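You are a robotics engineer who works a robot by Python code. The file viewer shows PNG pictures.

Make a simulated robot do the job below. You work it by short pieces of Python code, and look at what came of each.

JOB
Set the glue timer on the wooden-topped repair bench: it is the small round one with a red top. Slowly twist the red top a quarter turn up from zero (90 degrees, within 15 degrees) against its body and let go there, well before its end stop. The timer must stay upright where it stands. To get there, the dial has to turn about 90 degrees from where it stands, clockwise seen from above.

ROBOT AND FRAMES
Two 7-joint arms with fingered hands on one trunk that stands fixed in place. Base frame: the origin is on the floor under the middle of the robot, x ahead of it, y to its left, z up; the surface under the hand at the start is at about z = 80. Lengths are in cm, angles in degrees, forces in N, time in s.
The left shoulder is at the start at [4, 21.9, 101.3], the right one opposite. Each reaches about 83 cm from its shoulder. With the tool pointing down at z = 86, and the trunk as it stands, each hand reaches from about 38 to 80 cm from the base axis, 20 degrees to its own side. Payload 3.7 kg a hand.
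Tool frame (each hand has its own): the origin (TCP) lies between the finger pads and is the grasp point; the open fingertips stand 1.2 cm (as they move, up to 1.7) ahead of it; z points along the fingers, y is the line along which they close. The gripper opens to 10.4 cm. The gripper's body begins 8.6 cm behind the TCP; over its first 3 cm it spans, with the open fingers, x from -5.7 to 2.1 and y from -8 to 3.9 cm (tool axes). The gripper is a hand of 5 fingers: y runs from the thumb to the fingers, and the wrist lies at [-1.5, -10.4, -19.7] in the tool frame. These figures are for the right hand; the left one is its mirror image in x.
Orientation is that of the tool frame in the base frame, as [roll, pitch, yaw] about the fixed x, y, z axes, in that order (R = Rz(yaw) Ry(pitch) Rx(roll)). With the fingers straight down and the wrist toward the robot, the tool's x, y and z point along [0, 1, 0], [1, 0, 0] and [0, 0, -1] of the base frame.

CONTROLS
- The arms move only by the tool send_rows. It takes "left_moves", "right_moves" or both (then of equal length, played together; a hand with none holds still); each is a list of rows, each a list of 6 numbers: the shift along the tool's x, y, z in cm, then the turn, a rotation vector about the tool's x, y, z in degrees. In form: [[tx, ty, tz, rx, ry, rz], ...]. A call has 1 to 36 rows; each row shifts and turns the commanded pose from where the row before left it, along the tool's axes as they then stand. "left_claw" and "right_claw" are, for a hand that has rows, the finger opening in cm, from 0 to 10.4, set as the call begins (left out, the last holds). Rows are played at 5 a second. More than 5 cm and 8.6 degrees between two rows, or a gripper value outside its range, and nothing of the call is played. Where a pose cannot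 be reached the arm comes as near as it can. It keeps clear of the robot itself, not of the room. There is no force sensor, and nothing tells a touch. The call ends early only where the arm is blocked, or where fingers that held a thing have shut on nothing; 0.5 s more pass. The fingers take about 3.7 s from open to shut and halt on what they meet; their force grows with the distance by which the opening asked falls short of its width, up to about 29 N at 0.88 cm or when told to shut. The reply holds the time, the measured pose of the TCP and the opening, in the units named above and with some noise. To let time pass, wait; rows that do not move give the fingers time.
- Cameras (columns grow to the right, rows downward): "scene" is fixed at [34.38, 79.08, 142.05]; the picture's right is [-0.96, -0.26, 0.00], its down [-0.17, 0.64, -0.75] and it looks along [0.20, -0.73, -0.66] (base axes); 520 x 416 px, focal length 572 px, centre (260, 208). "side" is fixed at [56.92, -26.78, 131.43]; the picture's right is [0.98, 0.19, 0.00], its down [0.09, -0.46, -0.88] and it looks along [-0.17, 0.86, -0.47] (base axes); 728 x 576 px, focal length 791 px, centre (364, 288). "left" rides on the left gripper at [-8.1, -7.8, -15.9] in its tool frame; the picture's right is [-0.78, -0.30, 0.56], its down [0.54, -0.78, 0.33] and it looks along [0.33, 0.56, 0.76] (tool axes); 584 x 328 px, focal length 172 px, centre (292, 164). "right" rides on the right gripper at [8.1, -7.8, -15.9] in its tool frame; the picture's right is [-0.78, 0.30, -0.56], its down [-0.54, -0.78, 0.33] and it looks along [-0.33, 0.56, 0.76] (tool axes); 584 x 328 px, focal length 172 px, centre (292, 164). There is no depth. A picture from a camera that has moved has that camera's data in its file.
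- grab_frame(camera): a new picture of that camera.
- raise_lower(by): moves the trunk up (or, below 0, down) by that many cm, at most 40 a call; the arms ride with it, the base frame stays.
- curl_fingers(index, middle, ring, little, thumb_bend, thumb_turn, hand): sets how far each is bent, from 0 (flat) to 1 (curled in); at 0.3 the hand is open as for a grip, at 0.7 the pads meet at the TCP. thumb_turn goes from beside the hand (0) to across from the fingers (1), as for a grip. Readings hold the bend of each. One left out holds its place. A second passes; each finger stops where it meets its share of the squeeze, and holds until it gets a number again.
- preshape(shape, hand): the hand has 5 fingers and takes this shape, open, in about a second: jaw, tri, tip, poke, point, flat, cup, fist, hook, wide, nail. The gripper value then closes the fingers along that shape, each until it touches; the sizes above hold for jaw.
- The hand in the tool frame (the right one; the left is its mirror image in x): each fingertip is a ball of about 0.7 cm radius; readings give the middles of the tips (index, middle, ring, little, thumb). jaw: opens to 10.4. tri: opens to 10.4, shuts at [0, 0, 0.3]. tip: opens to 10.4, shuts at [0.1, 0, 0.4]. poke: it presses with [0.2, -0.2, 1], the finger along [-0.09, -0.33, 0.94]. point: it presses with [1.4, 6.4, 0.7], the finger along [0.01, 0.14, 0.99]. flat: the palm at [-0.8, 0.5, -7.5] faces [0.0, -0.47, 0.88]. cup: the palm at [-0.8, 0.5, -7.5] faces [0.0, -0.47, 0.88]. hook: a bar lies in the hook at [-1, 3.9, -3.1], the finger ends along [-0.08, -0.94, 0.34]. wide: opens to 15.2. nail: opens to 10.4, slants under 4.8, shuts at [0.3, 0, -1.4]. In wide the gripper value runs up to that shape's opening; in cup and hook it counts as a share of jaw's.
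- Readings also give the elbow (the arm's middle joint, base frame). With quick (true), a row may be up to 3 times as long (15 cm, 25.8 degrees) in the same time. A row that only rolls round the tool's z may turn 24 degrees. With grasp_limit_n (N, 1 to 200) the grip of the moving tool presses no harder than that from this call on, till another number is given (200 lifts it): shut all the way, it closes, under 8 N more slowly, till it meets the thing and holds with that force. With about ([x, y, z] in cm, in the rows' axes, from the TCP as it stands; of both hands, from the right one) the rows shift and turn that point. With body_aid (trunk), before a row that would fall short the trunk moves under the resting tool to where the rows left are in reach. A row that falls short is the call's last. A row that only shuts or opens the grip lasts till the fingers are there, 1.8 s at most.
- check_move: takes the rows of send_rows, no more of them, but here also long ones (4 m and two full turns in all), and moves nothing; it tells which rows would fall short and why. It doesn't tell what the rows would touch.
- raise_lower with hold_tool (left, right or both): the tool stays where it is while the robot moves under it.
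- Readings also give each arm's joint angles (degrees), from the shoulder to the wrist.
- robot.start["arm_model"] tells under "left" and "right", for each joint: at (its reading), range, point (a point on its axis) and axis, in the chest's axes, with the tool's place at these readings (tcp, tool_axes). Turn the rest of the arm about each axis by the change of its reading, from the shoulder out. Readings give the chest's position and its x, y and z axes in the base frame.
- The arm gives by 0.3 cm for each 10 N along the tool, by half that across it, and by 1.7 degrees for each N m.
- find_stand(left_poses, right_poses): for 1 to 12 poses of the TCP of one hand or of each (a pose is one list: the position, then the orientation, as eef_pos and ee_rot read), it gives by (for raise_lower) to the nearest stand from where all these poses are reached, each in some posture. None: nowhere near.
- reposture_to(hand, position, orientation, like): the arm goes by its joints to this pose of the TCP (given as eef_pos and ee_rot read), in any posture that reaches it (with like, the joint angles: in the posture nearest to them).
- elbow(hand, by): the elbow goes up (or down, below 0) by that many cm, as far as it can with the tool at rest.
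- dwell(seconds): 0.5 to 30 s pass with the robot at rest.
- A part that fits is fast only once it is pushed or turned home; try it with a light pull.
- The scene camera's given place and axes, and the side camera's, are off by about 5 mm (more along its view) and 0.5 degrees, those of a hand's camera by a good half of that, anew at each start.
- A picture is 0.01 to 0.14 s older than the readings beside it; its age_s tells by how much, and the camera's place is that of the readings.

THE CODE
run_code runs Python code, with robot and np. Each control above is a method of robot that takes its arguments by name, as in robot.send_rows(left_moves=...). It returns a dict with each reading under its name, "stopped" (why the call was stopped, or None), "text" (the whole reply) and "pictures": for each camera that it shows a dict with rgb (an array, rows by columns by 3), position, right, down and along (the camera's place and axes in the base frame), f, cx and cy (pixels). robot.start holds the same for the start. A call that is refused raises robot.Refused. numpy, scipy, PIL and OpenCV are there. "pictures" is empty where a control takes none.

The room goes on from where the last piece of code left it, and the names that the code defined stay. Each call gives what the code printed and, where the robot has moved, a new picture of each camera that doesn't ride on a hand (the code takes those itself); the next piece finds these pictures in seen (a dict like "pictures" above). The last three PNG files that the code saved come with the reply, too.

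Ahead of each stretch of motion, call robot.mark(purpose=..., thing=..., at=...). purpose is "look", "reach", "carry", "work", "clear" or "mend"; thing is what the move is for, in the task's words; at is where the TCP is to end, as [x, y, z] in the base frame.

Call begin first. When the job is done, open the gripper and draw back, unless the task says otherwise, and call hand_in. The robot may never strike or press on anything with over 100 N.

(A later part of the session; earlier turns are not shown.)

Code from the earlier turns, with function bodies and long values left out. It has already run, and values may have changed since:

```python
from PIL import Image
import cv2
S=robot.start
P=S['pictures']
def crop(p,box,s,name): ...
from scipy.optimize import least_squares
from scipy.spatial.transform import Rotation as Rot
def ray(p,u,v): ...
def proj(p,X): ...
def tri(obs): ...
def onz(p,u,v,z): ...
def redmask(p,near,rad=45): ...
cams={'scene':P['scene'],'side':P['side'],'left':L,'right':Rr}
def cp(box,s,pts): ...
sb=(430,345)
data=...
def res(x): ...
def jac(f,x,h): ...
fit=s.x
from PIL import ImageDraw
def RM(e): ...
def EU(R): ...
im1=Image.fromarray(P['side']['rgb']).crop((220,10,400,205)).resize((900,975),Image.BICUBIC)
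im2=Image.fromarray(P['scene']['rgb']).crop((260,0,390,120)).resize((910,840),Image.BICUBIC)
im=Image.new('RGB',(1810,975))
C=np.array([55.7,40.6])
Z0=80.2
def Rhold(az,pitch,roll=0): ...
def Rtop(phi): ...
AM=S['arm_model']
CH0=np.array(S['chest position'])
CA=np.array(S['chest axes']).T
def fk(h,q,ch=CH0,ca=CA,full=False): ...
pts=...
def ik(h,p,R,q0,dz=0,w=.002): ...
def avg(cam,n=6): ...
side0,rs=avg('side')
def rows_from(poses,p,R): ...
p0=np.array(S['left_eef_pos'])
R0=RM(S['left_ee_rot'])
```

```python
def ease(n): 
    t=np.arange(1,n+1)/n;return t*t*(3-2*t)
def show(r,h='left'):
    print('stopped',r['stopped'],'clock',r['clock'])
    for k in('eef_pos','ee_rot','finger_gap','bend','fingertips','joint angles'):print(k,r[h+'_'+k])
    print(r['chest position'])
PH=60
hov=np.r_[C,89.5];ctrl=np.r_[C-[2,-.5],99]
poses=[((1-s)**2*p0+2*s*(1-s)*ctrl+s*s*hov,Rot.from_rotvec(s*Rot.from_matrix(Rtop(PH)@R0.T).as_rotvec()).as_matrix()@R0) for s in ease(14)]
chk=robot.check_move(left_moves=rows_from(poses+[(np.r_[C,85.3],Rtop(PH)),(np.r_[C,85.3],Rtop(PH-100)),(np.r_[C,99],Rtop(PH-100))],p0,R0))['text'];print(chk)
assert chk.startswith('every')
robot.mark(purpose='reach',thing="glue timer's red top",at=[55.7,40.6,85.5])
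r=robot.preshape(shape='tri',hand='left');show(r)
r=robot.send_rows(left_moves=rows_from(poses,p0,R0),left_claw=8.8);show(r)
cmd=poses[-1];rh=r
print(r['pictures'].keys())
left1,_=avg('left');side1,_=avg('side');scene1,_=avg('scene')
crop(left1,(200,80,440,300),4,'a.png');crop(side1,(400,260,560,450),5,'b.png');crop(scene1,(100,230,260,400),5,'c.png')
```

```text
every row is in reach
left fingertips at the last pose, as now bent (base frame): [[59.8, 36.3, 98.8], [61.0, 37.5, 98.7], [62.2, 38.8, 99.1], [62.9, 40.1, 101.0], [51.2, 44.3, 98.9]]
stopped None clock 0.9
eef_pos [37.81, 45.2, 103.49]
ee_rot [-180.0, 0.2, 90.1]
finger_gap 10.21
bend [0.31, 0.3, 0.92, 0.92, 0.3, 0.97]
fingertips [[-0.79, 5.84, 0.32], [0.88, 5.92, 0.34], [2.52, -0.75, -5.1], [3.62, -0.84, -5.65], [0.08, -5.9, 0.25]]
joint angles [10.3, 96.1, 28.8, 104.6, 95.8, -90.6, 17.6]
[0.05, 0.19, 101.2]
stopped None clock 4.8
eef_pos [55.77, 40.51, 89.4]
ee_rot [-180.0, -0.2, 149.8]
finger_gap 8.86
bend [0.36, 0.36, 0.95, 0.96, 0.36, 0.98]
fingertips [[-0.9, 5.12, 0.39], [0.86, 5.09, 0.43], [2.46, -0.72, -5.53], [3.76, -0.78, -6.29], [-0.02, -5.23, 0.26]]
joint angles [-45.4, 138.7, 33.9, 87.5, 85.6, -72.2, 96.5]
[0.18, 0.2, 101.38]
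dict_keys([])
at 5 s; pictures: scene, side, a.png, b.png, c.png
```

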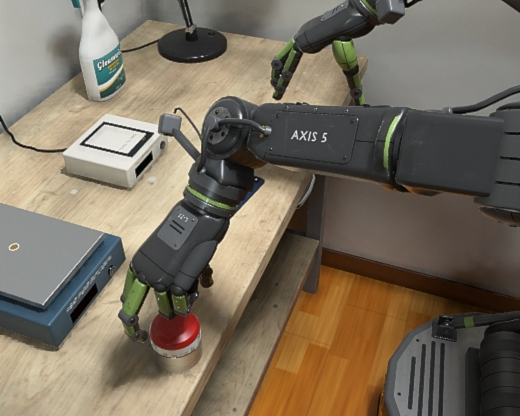

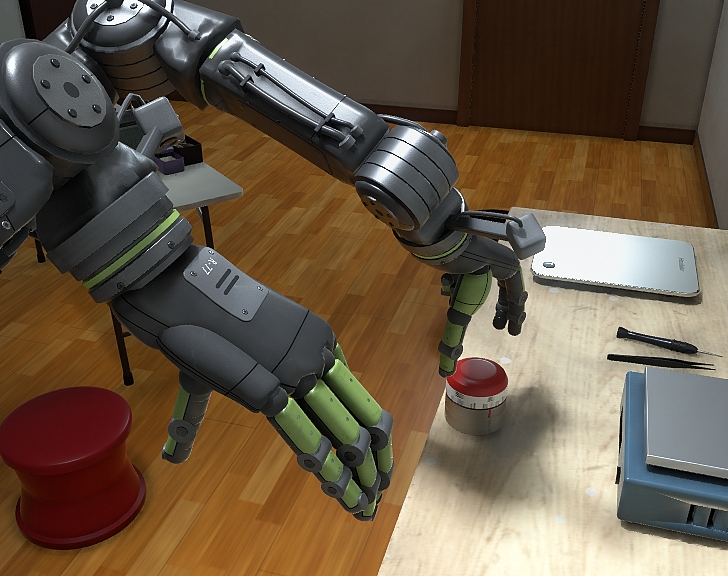

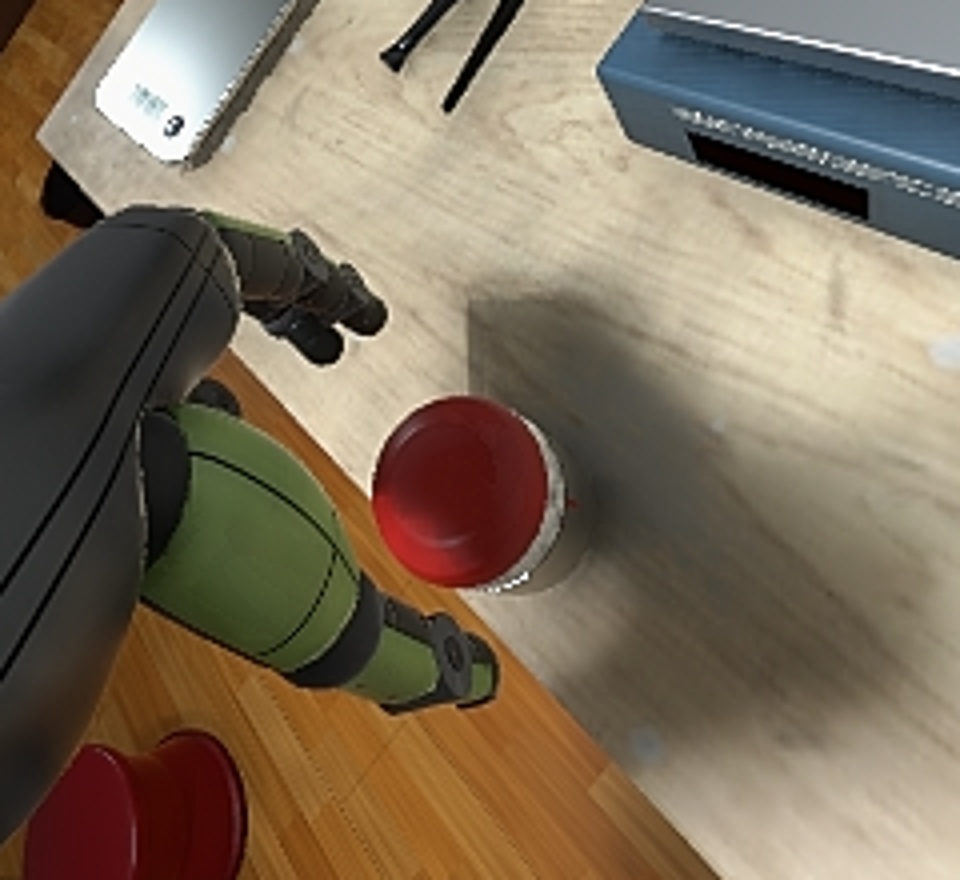

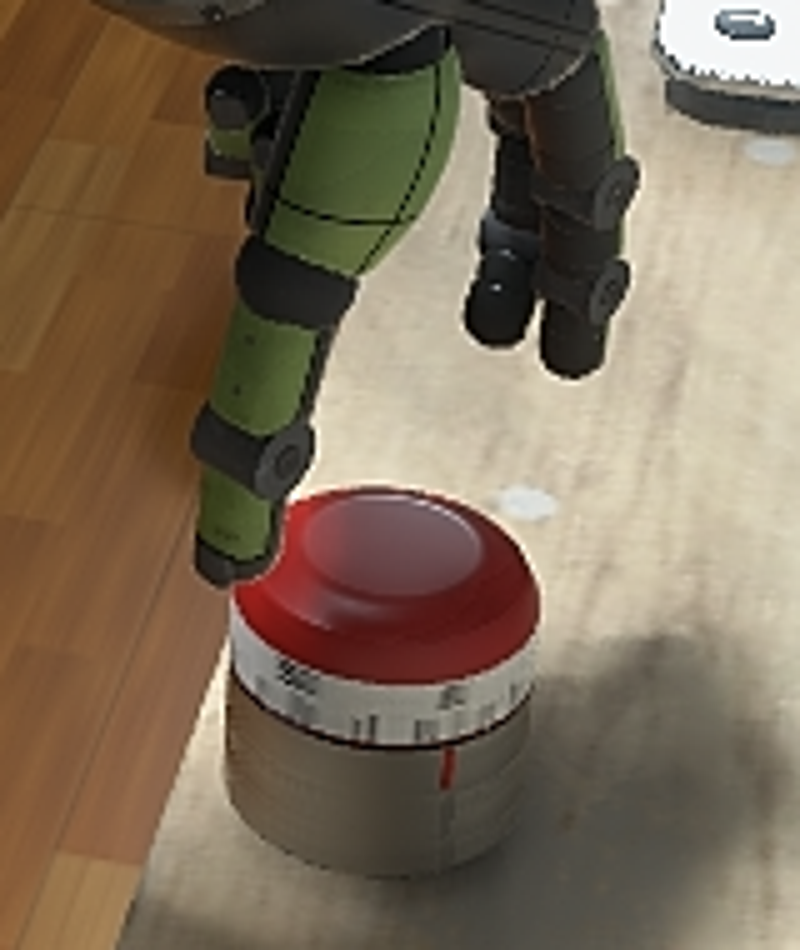

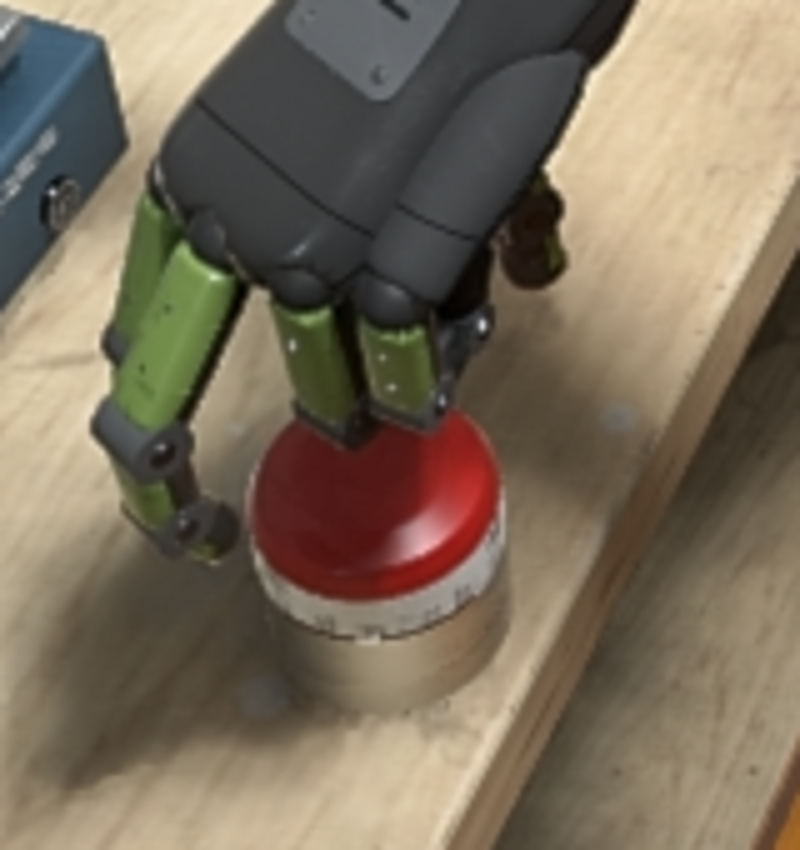

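```python
def tipsW(r): return np.array(r['left_eef_pos'])+np.array(r['left_fingertips'])@RM(r['left_ee_rot']).T
T=tipsW(rh)
tipobs={'side':[(0,cp((400,260),5,[(573,346)])[0]),(1,cp((400,260),5,[(498,314)])[0]),(4,cp((400,260),5,[(237,547)])[0])],
'left1':[(0,cp((200,80),4,[(366,315)])[0]),(1,cp((200,80),4,[(323,344)])[0]),(4,cp((200,80),4,[(467,668)])[0])],
'scene':[(1,cp((100,230),5,[(205,527)])[0]),(4,cp((100,230),5,[(532,259)])[0])]}
cams['left1']=left1
for k,o in tipobs.items():
    for i,uv in o: print(k,i,np.array(uv)-proj(cams[k],T[i])[0])
m,c,st=redmask(dict(left1,rgb=np.clip(left1['rgb']*1.5,0,255)),(315,203));print(c,st,proj(left1,np.r_[C,85.55]),onz(left1,*c,85.55))
def overlay(p,box,s,name,circ,pts=()):
    im=Image.fromarray(p['rgb']).crop(box); im=im.resize((im.width*s,im.height*s),Image.BICUBIC);d=ImageDraw.Draw(im)
    t=np.linspace(0,2*np.pi,90)
    for x,y,z,r in circ:
        for u,v in (proj(p,np.c_[x+r*np.cos(t),y+r*np.sin(t),z+0*t])-box[:2])*s: d.ellipse([u-1,v-1,u+1,v+1],fill=(0,255,255))
    for X in pts:
        u,v=(proj(p,X)[0]-box[:2])*s;rr=.75*p['f']/((X-p['position'])@p['along'])*s;d.ellipse([u-rr,v-rr,u+rr,v+rr],outline=(255,255,0))
    im.save(name)
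circ=[(fit[0],fit[1],fit[2+i],r_) for i,r_ in enumerate([3.08,3.08,3.11,1.81])]
overlay(left1,(260,140,370,270),8,'a.png',circ,T);overlay(side1,(420,300,540,445),7,'b.png',circ,T);overlay(scene1,(110,260,230,385),7,'c.png',circ,T)
```

```text
side 0 [-3.66 -2.18]
side 1 [-3.84 -3.15]
side 4 [-4.93 -0.45]
left1 0 [1.68 0.63]
left1 1 [0.95 0.39]
left1 4 [4.02 3.4 ]
scene 1 [ 1.94 -1.94]
scene 4 [ 2.22 -1.31]
[315.59 203.04] [ 293  179   44   48 1557] [[310.15 201.47]] [55.96 39.82 85.55]
at 5 s; pictures: a.png, b.png, c.png
```

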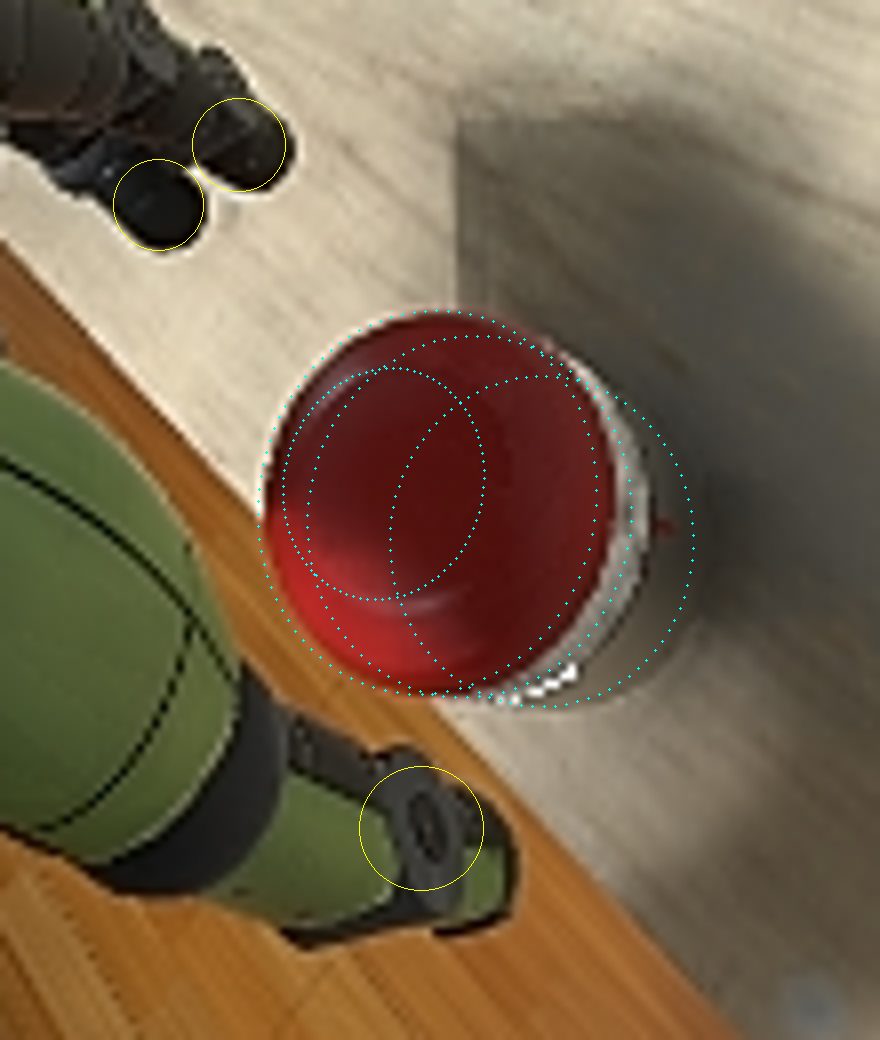

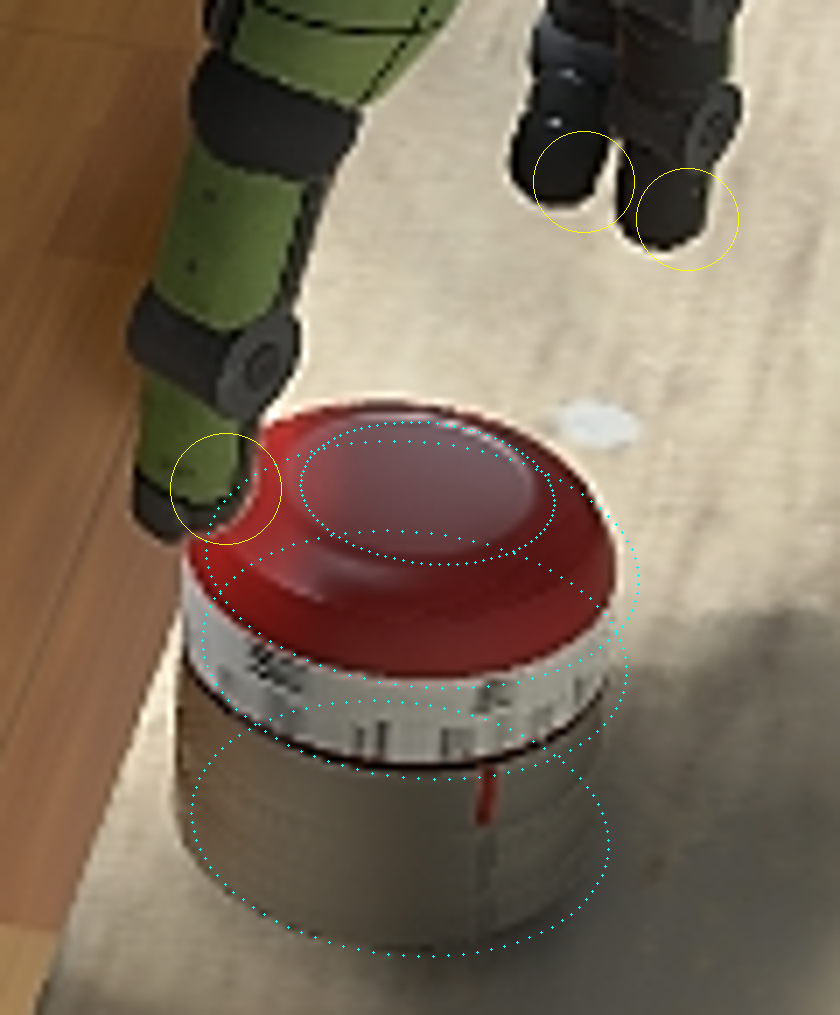

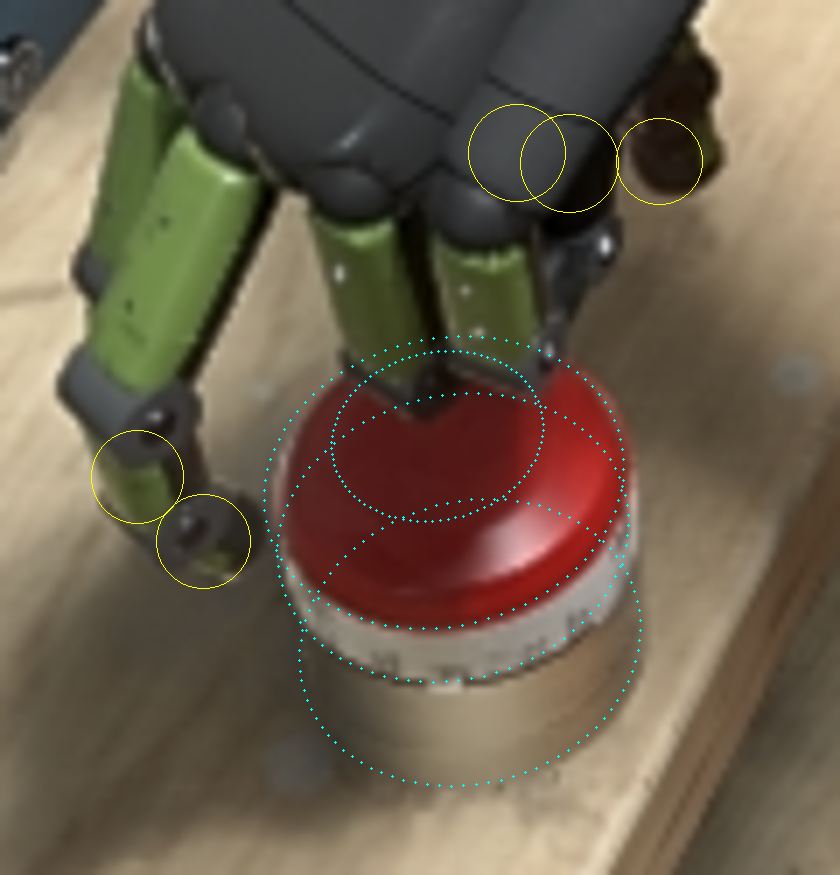

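```python
tgt=np.array([55.77,40.67,85.15])
poses=[(cmd[0]+(tgt-cmd[0])*s,cmd[1]) for s in ease(6)]
robot.mark(purpose='reach',thing="glue timer's red top",at=[55.8,40.6,85.1])
r=robot.send_rows(left_moves=rows_from(poses,*cmd));show(r);cmd=poses[-1]
assert r['stopped'] is None
r=robot.send_rows(left_moves=[[0]*6],left_claw=0,grasp_limit_n=14);show(r);rg=r
left2,_=avg('left');side2,_=avg('side');scene2,_=avg('scene')
crop(left2,(220,110,380,270),6,'a.png');crop(side2,(420,320,540,445),8,'b.png');crop(scene2,(110,260,230,385),7,'c.png')
```

```text
stopped None clock 6.3
eef_pos [55.85, 40.56, 85.19]
ee_rot [-180.0, -0.2, 149.8]
finger_gap 8.86
bend [0.36, 0.36, 0.95, 0.96, 0.36, 0.98]
fingertips [[-0.9, 5.12, 0.39], [0.86, 5.09, 0.43], [2.46, -0.72, -5.53], [3.76, -0.78, -6.29], [-0.02, -5.23, 0.26]]
joint angles [-49.6, 138.6, 32.5, 88.7, 82.4, -68.4, 101.0]
[0.18, 0.2, 101.38]
stopped None clock 8.4
eef_pos [55.84, 40.54, 85.18]
ee_rot [-180.0, -0.2, 149.8]
finger_gap 5.46
bend [0.49, 0.49, 0.98, 1.0, 0.49, 1.0]
fingertips [[-0.92, 3.38, 0.44], [0.9, 3.58, 0.37], [2.54, -0.69, -5.93], [3.59, -0.78, -6.76], [0.03, -3.62, 0.32]]
joint angles [-49.6, 138.6, 32.5, 88.7, 82.4, -68.4, 100.9]
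[0.18, 0.2, 101.38]
at 8 s; pictures: scene, side, a.png, b.png, c.png
```

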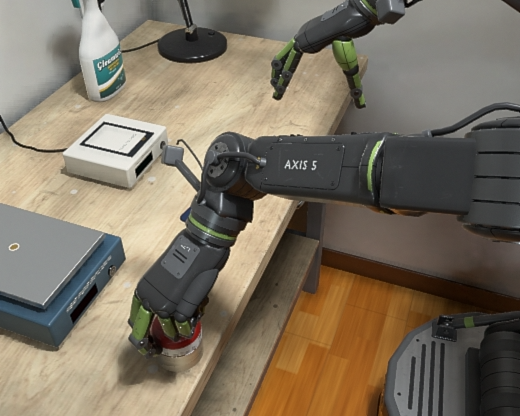

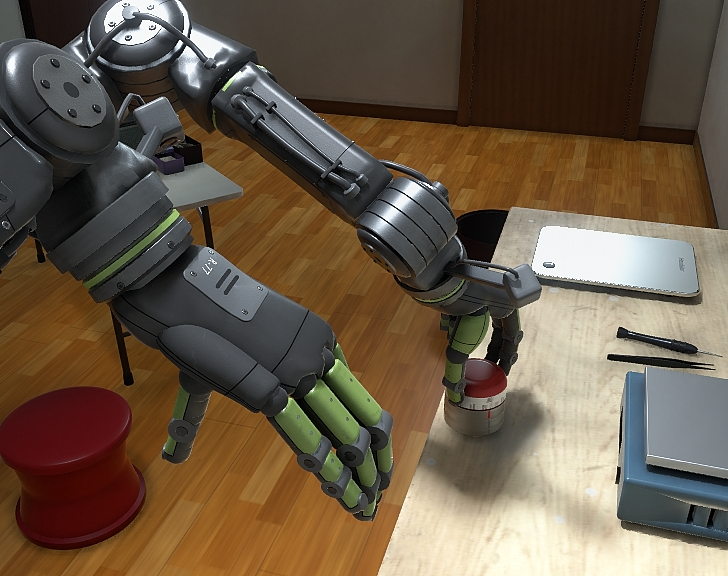

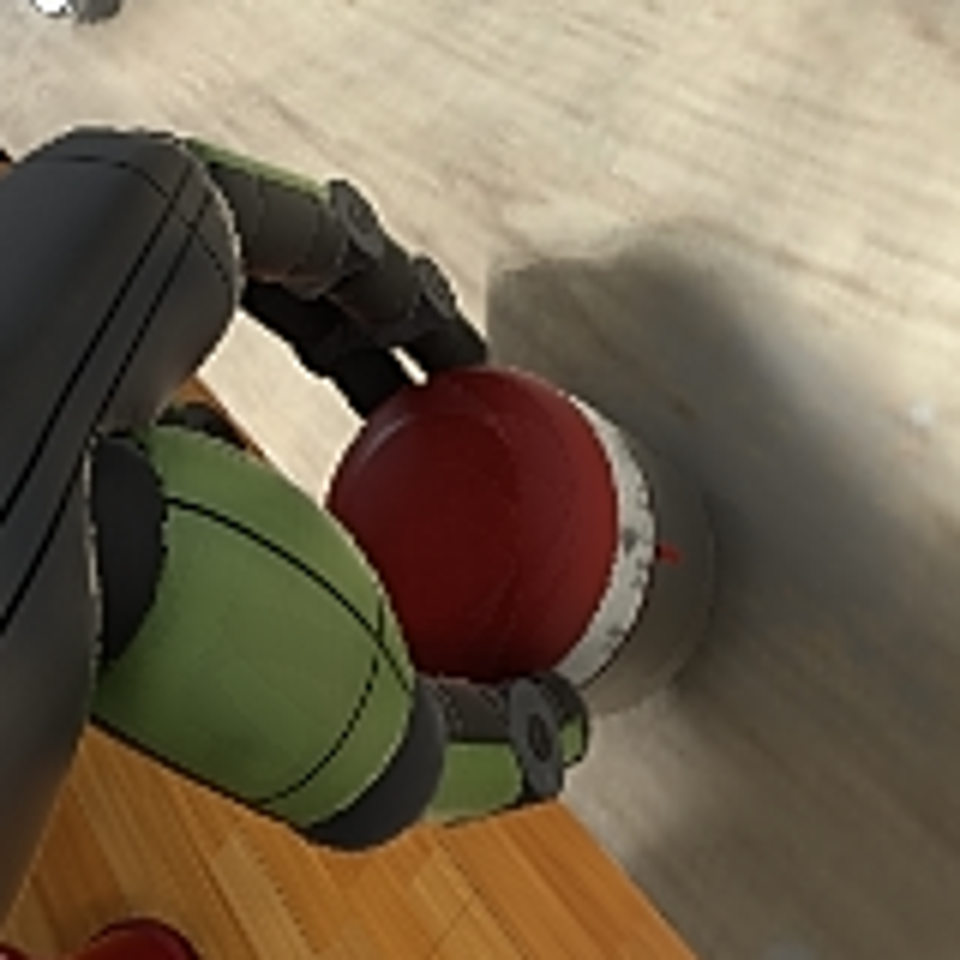

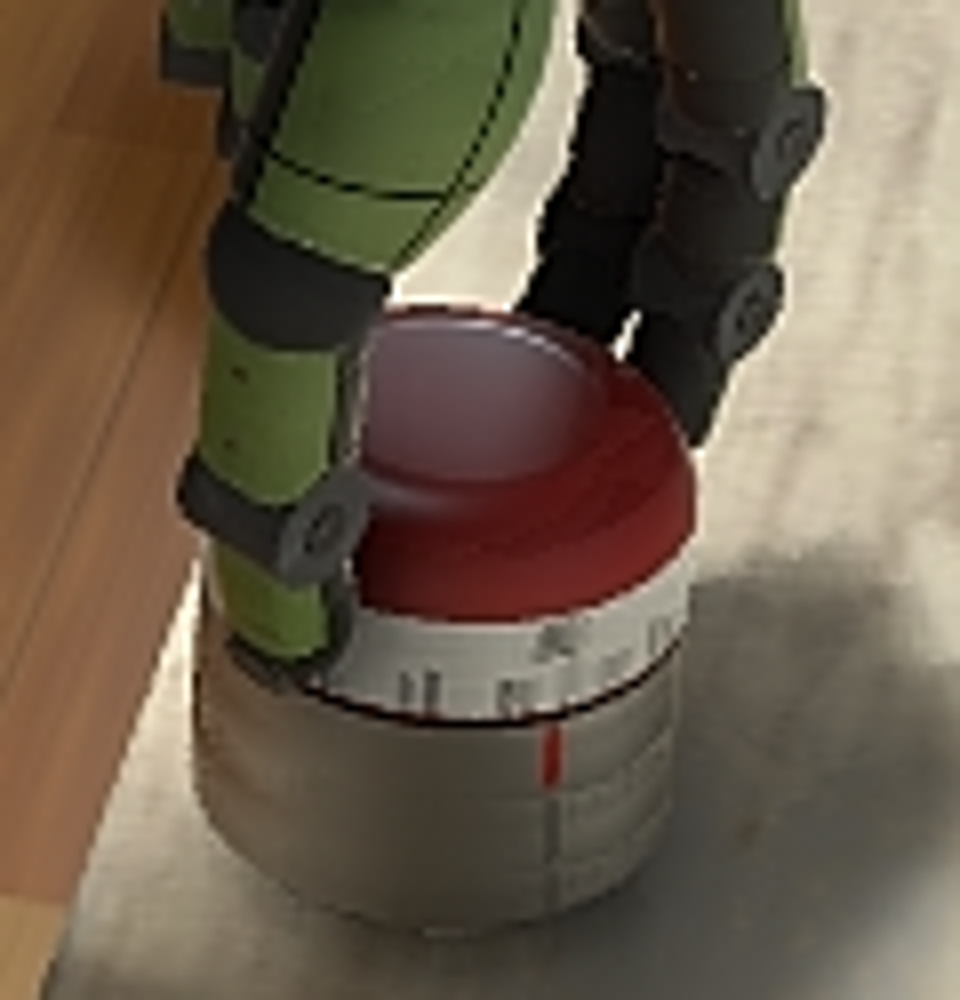

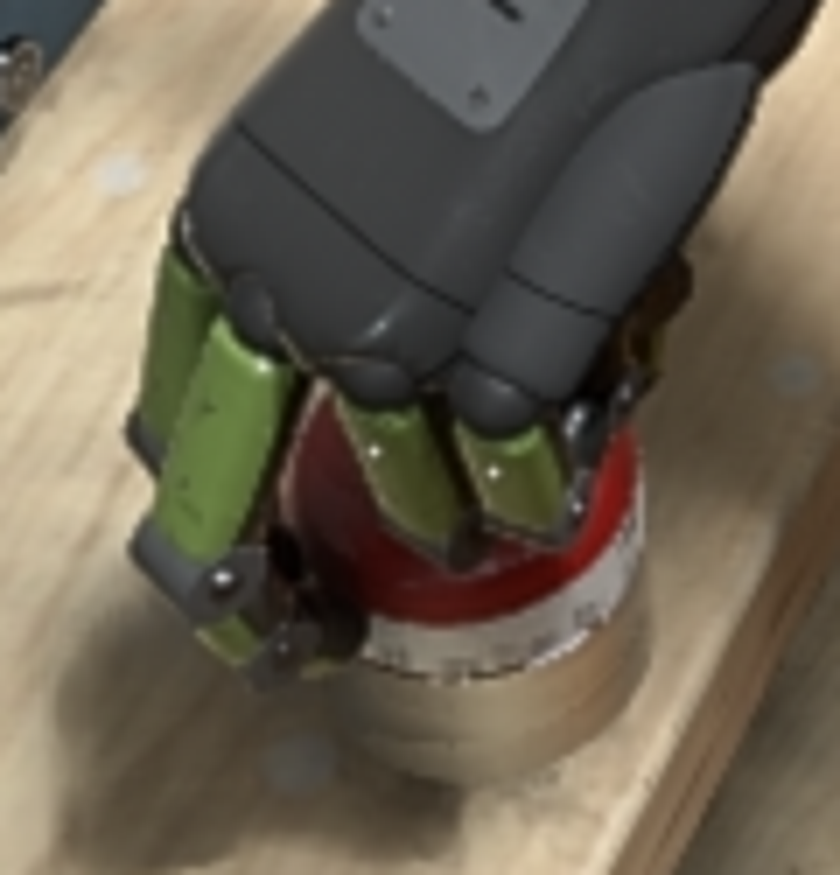

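```python
AB=[0.12,-0.03,0]
robot.mark(purpose='work',thing="glue timer's red top",at=[55.8,40.5,85.0])
rows=[[0,0,.12,0,0,0],[0,0,.12,0,0,0.5],[0,0,0,0,0,2]]+[[0,0,0,0,0,2.5]]*5
r=robot.send_rows(left_moves=rows,about=AB);show(r)
left3,_=avg('left');side3,_=avg('side');scene3,_=avg('scene')
crop(left3,(220,110,380,270),6,'a.png');crop(side3,(420,320,540,445),8,'b.png');crop(scene3,(110,260,230,385),7,'c.png')
```

```text
stopped None clock 10.4
eef_pos [55.89, 40.5, 85.17]
ee_rot [179.8, 0.0, 135.1]
finger_gap 5.4
bend [0.49, 0.49, 1.0, 1.0, 0.49, 1.0]
fingertips [[-0.95, 3.32, 0.39], [0.88, 3.44, 0.4], [2.48, -0.5, -6.51], [3.7, -0.61, -7.08], [0.03, -3.62, 0.32]]
joint angles [-47.4, 133.5, 32.0, 92.6, 78.2, -60.5, 89.3]
[0.14, 0.08, 101.31]
at 10 s; pictures: scene, side, a.png, b.png, c.png
```

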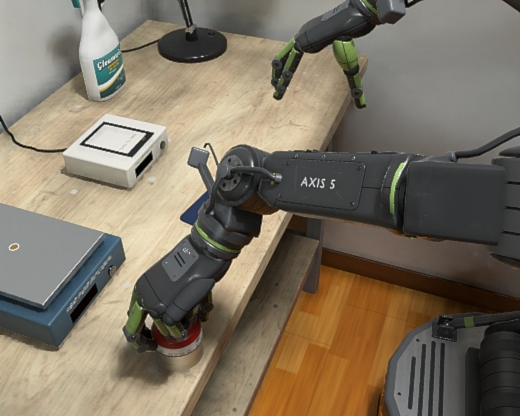

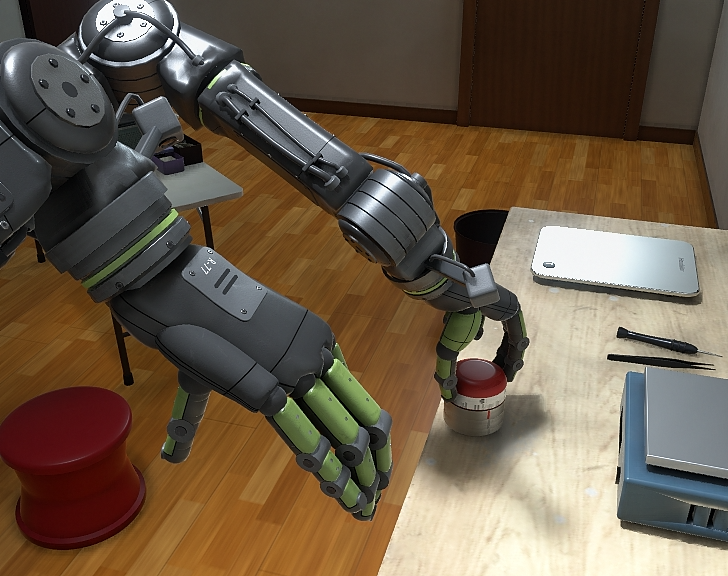

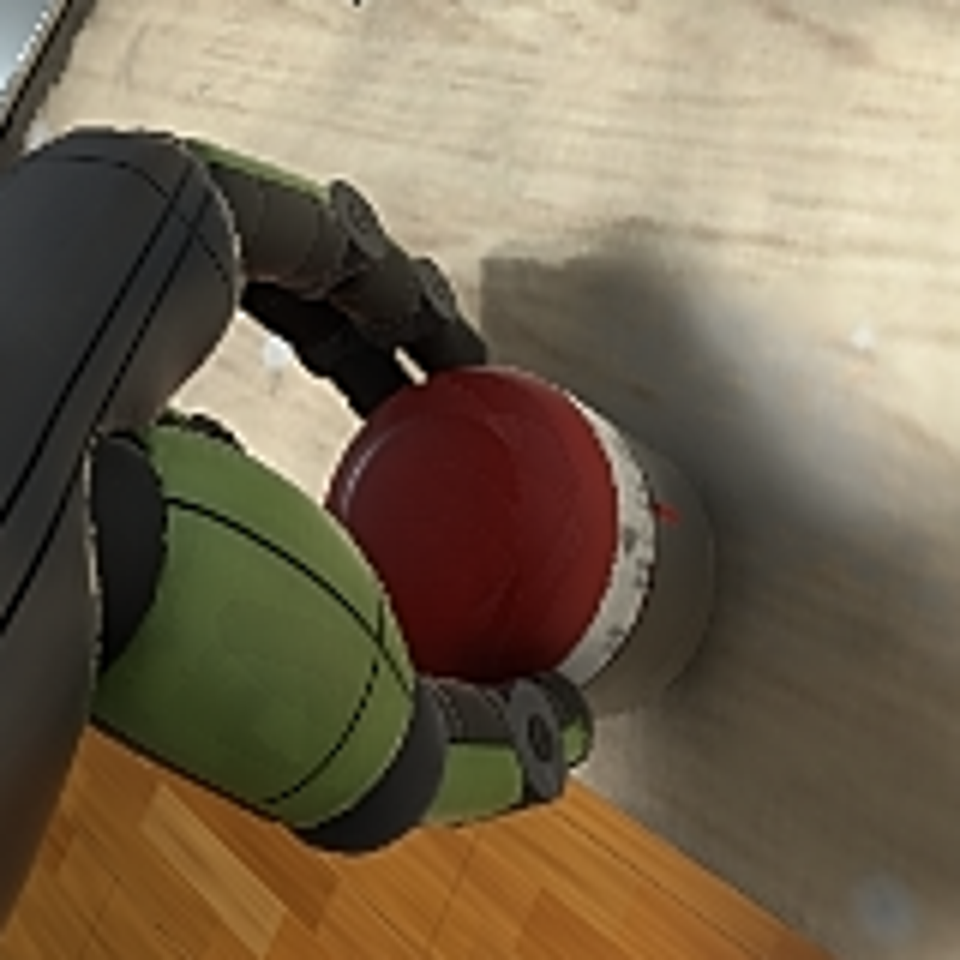

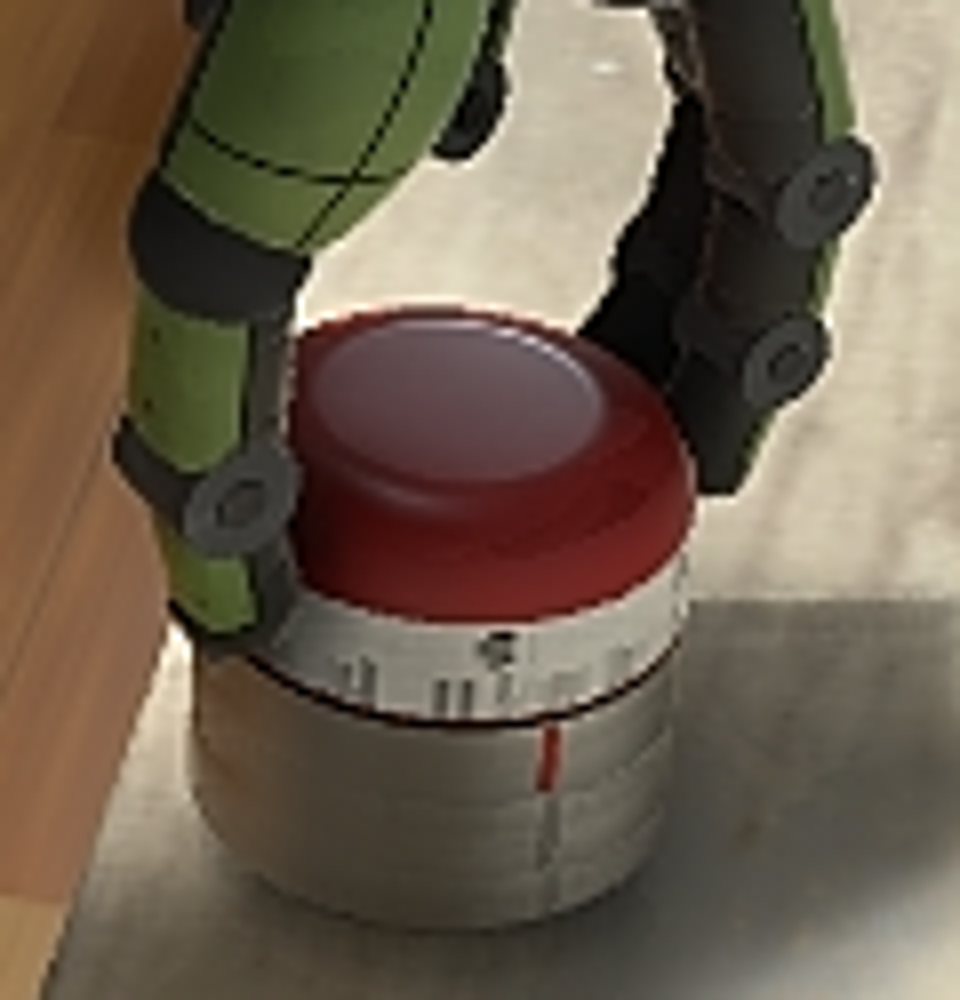

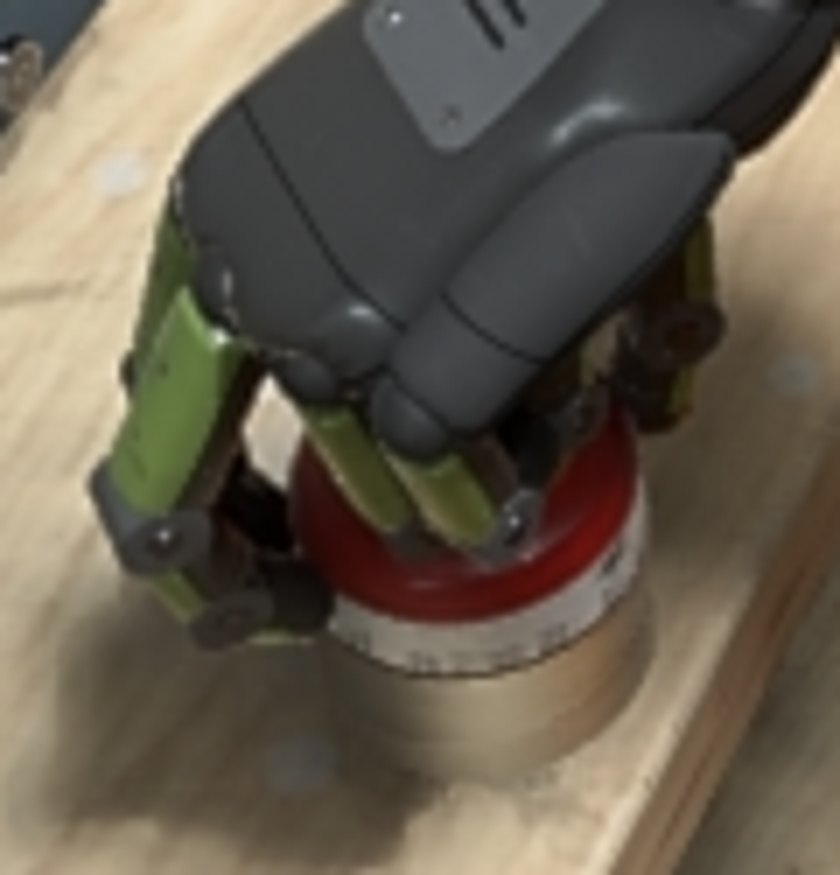

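```python
robot.mark(purpose='work',thing="glue timer's red top",at=[55.7,40.5,85.1])
rows=[[0,0,0,0,0,a] for a in [1.5]+[2.5]*29+[1.5,.7]]
print(robot.check_move(left_moves=rows)['text'][:100])
r=robot.send_rows(left_moves=rows,about=AB);show(r);rt=r
left4,_=avg('left');side4,_=avg('side');scene4,_=avg('scene');right4,_=avg('right')
crop(left4,(220,110,380,270),6,'a.png');crop(side4,(420,320,540,445),8,'b.png');crop(right4,(20,0,160,110),7,'c.png')
```

```text
every row is in reach
left fingertips at the last pose, as now bent (base frame): [[58.1, 38.1, 84.6
stopped None clock 17.1
eef_pos [55.66, 40.54, 85.13]
ee_rot [179.9, -0.1, 58.9]
finger_gap 5.34
bend [0.49, 0.49, 1.0, 1.0, 0.49, 1.0]
fingertips [[-0.95, 3.32, 0.39], [0.88, 3.44, 0.4], [2.52, -0.4, -6.62], [3.7, -0.48, -7.1], [0.03, -3.62, 0.32]]
joint angles [-56.4, 118.4, 46.1, 77.0, 126.8, -47.3, -31.8]
[0.16, 0.1, 101.27]
at 17 s; pictures: scene, side, a.png, b.png, c.png
```

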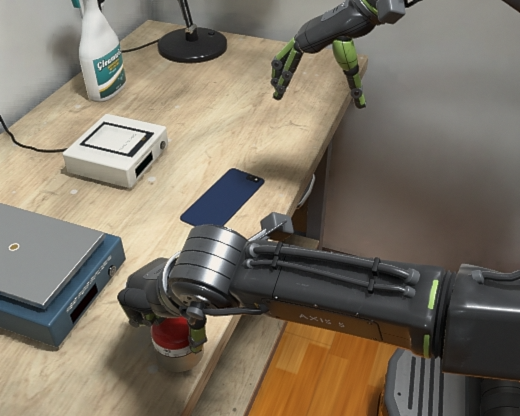

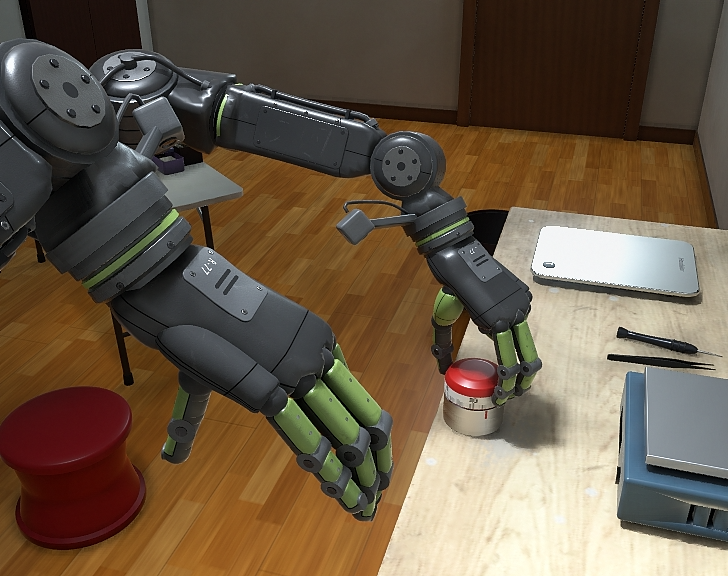

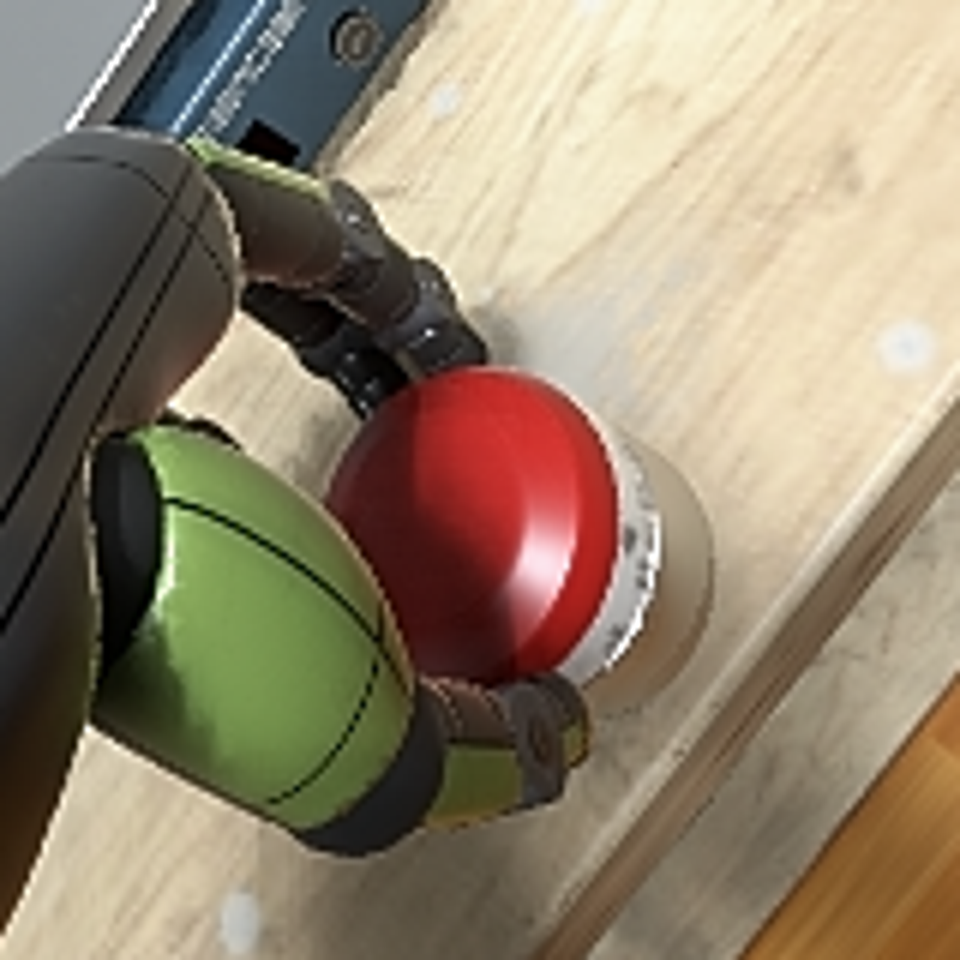

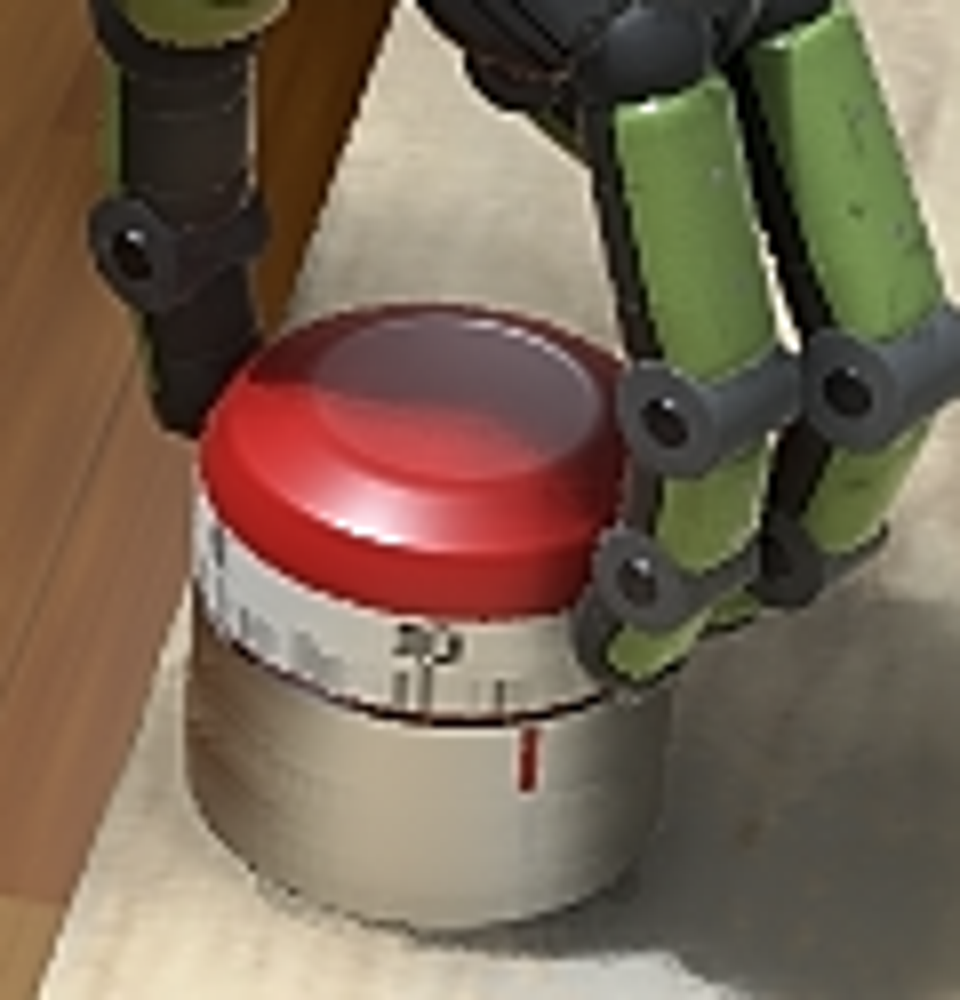

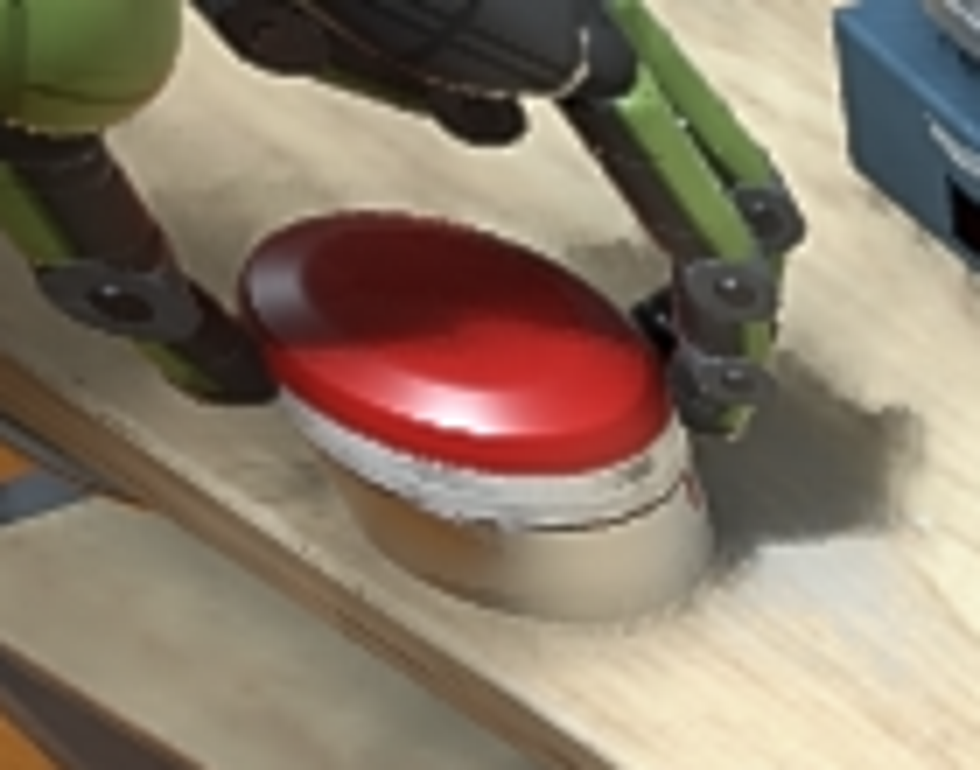

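```python
def fitc(p,pts,z,r_=3.08):
    X=np.array([onz(p,u,v,z)[:2] for u,v in pts])
    return least_squares(lambda c:np.linalg.norm(X-c,axis=1)-r_,C).x
def azi(p,uv,c,r_=3.08):
    o,d=ray(p,*uv);e=o[:2]-c;a=d[:2]@d[:2];b=e@d[:2];t=(-b-np.sqrt(b*b-a*(e@e-r_*r_)))/a
    X=o+t*d;return round(np.degrees(np.arctan2(X[1]-c[1],X[0]-c[0])),1),round(X[2],2)
c0=fitc(side0,data[('side','seam')],83.56)
print(c0,[azi(side0,uv,c0) for uv in cp(sb,9,[(536,620),(545,490),(265,455)])])
c4=fitc(side4,cp((420,320),8,[(205,605),(260,665),(340,703),(430,721),(520,720),(600,697)]),83.56)
print(c4,[azi(side4,uv,c4) for uv in cp((420,320),8,[(528,760),(426,690),(428,643),(217,545)])])
```

```text
[55.46 40.79] [(np.float64(-60.1), np.float64(82.93)), (np.float64(-60.8), np.float64(84.71)), (np.float64(-120.7), np.float64(84.73))]
[55.28 40.66] [(np.float64(-63.4), np.float64(82.91)), (np.float64(-88.8), np.float64(84.03)), (np.float64(-89.2), np.float64(84.74)), (np.float64(-152.2), np.float64(84.69))]
at 17 s; pictures: none, as the robot has not moved
```

```python
robot.mark(purpose='work',thing="glue timer's red top",at=[55.7,40.5,85.1])
r=robot.send_rows(left_moves=[[0,0,0,0,0,a] for a in (1.5,2,1.5)],about=AB);show(r)
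robot.mark(purpose='clear',thing="glue timer's red top",at=[48.7,42.5,100])
r=robot.send_rows(left_moves=[[0,0,-.12,0,0,0],[0,0,-.1,0,0,0]]+[[0]*6]*3,left_claw=8.8);show(r)
assert r['left_finger_gap']>7.8
pc=np.array(r['left_eef_pos']);Rc=RM(r['left_ee_rot'])
end=np.array([48.7,42.5,100]);c1=pc+[0,0,7];c2=pc+[0,0,12]
poses=[((1-s)**3*pc+3*s*(1-s)**2*c1+3*s*s*(1-s)*c2+s**3*end,Rc) for s in ease(10)]
rows=rows_from(poses,pc,Rc);chk=robot.check_move(left_moves=rows)['text'];print(chk[:300]);assert chk.startswith('every')
r=robot.send_rows(left_moves=rows,left_claw=10.4);show(r)
left5,_=avg('left');side5,_=avg('side');scene5,_=avg('scene');right5,_=avg('right')
crop(scene5,(130,290,220,390),9,'a.png');crop(side5,(430,345,530,450),9,'b.png');crop(right5,(40,15,150,100),8,'c.png')
```

```text
stopped None clock 18.1
eef_pos [55.65, 40.48, 85.25]
ee_rot [179.8, 0.1, 53.9]
finger_gap 5.33
bend [0.49, 0.49, 1.0, 1.0, 0.49, 1.0]
fingertips [[-0.95, 3.32, 0.39], [0.88, 3.44, 0.4], [2.52, -0.4, -6.62], [3.7, -0.48, -7.1], [0.03, -3.62, 0.32]]
joint angles [-56.1, 119.8, 44.1, 74.4, 133.5, -49.1, -40.9]
[0.21, 0.15, 101.11]
stopped None clock 19.5
eef_pos [55.57, 40.44, 85.24]
ee_rot [-179.9, 0.2, 53.9]
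finger_gap 8.88
bend [0.36, 0.36, 0.96, 0.97, 0.36, 0.98]
fingertips [[-0.78, 5.1, 0.39], [0.89, 5.12, 0.36], [2.52, -0.68, -5.62], [3.73, -0.84, -6.45], [0.01, -5.13, 0.32]]
joint angles [-55.8, 119.8, 43.9, 74.6, 133.4, -49.3, -40.7]
[0.23, 0.15, 101.1]
every row is in reach
left fingertips at the last pose, as now bent (base frame): [[52.4, 38.9, 99.5], [53.4, 40.2, 99.5], [49.7, 44.9, 105.6], [50.3, 46.0, 106.4], [44.6, 45.6, 99.7]]
stopped None clock 22.0
eef_pos [48.78, 42.46, 99.77]
ee_rot [180.0, 0.1, 53.9]
finger_gap 9.77
bend [0.31, 0.3, 0.95, 0.96, 0.34, 0.97]
fingertips [[-0.79, 5.67, 0.34], [0.91, 5.88, 0.43], [2.55, -0.71, -5.59], [3.72, -0.79, -6.22], [0.06, -5.89, 0.19]]
joint angles [-31.4, 114.2, 43.2, 78.1, 127.6, -70.9, -32.1]
[0.2, 0.17, 101.1]
at 31 s; pictures: scene, side, a.png, b.png, c.png
```

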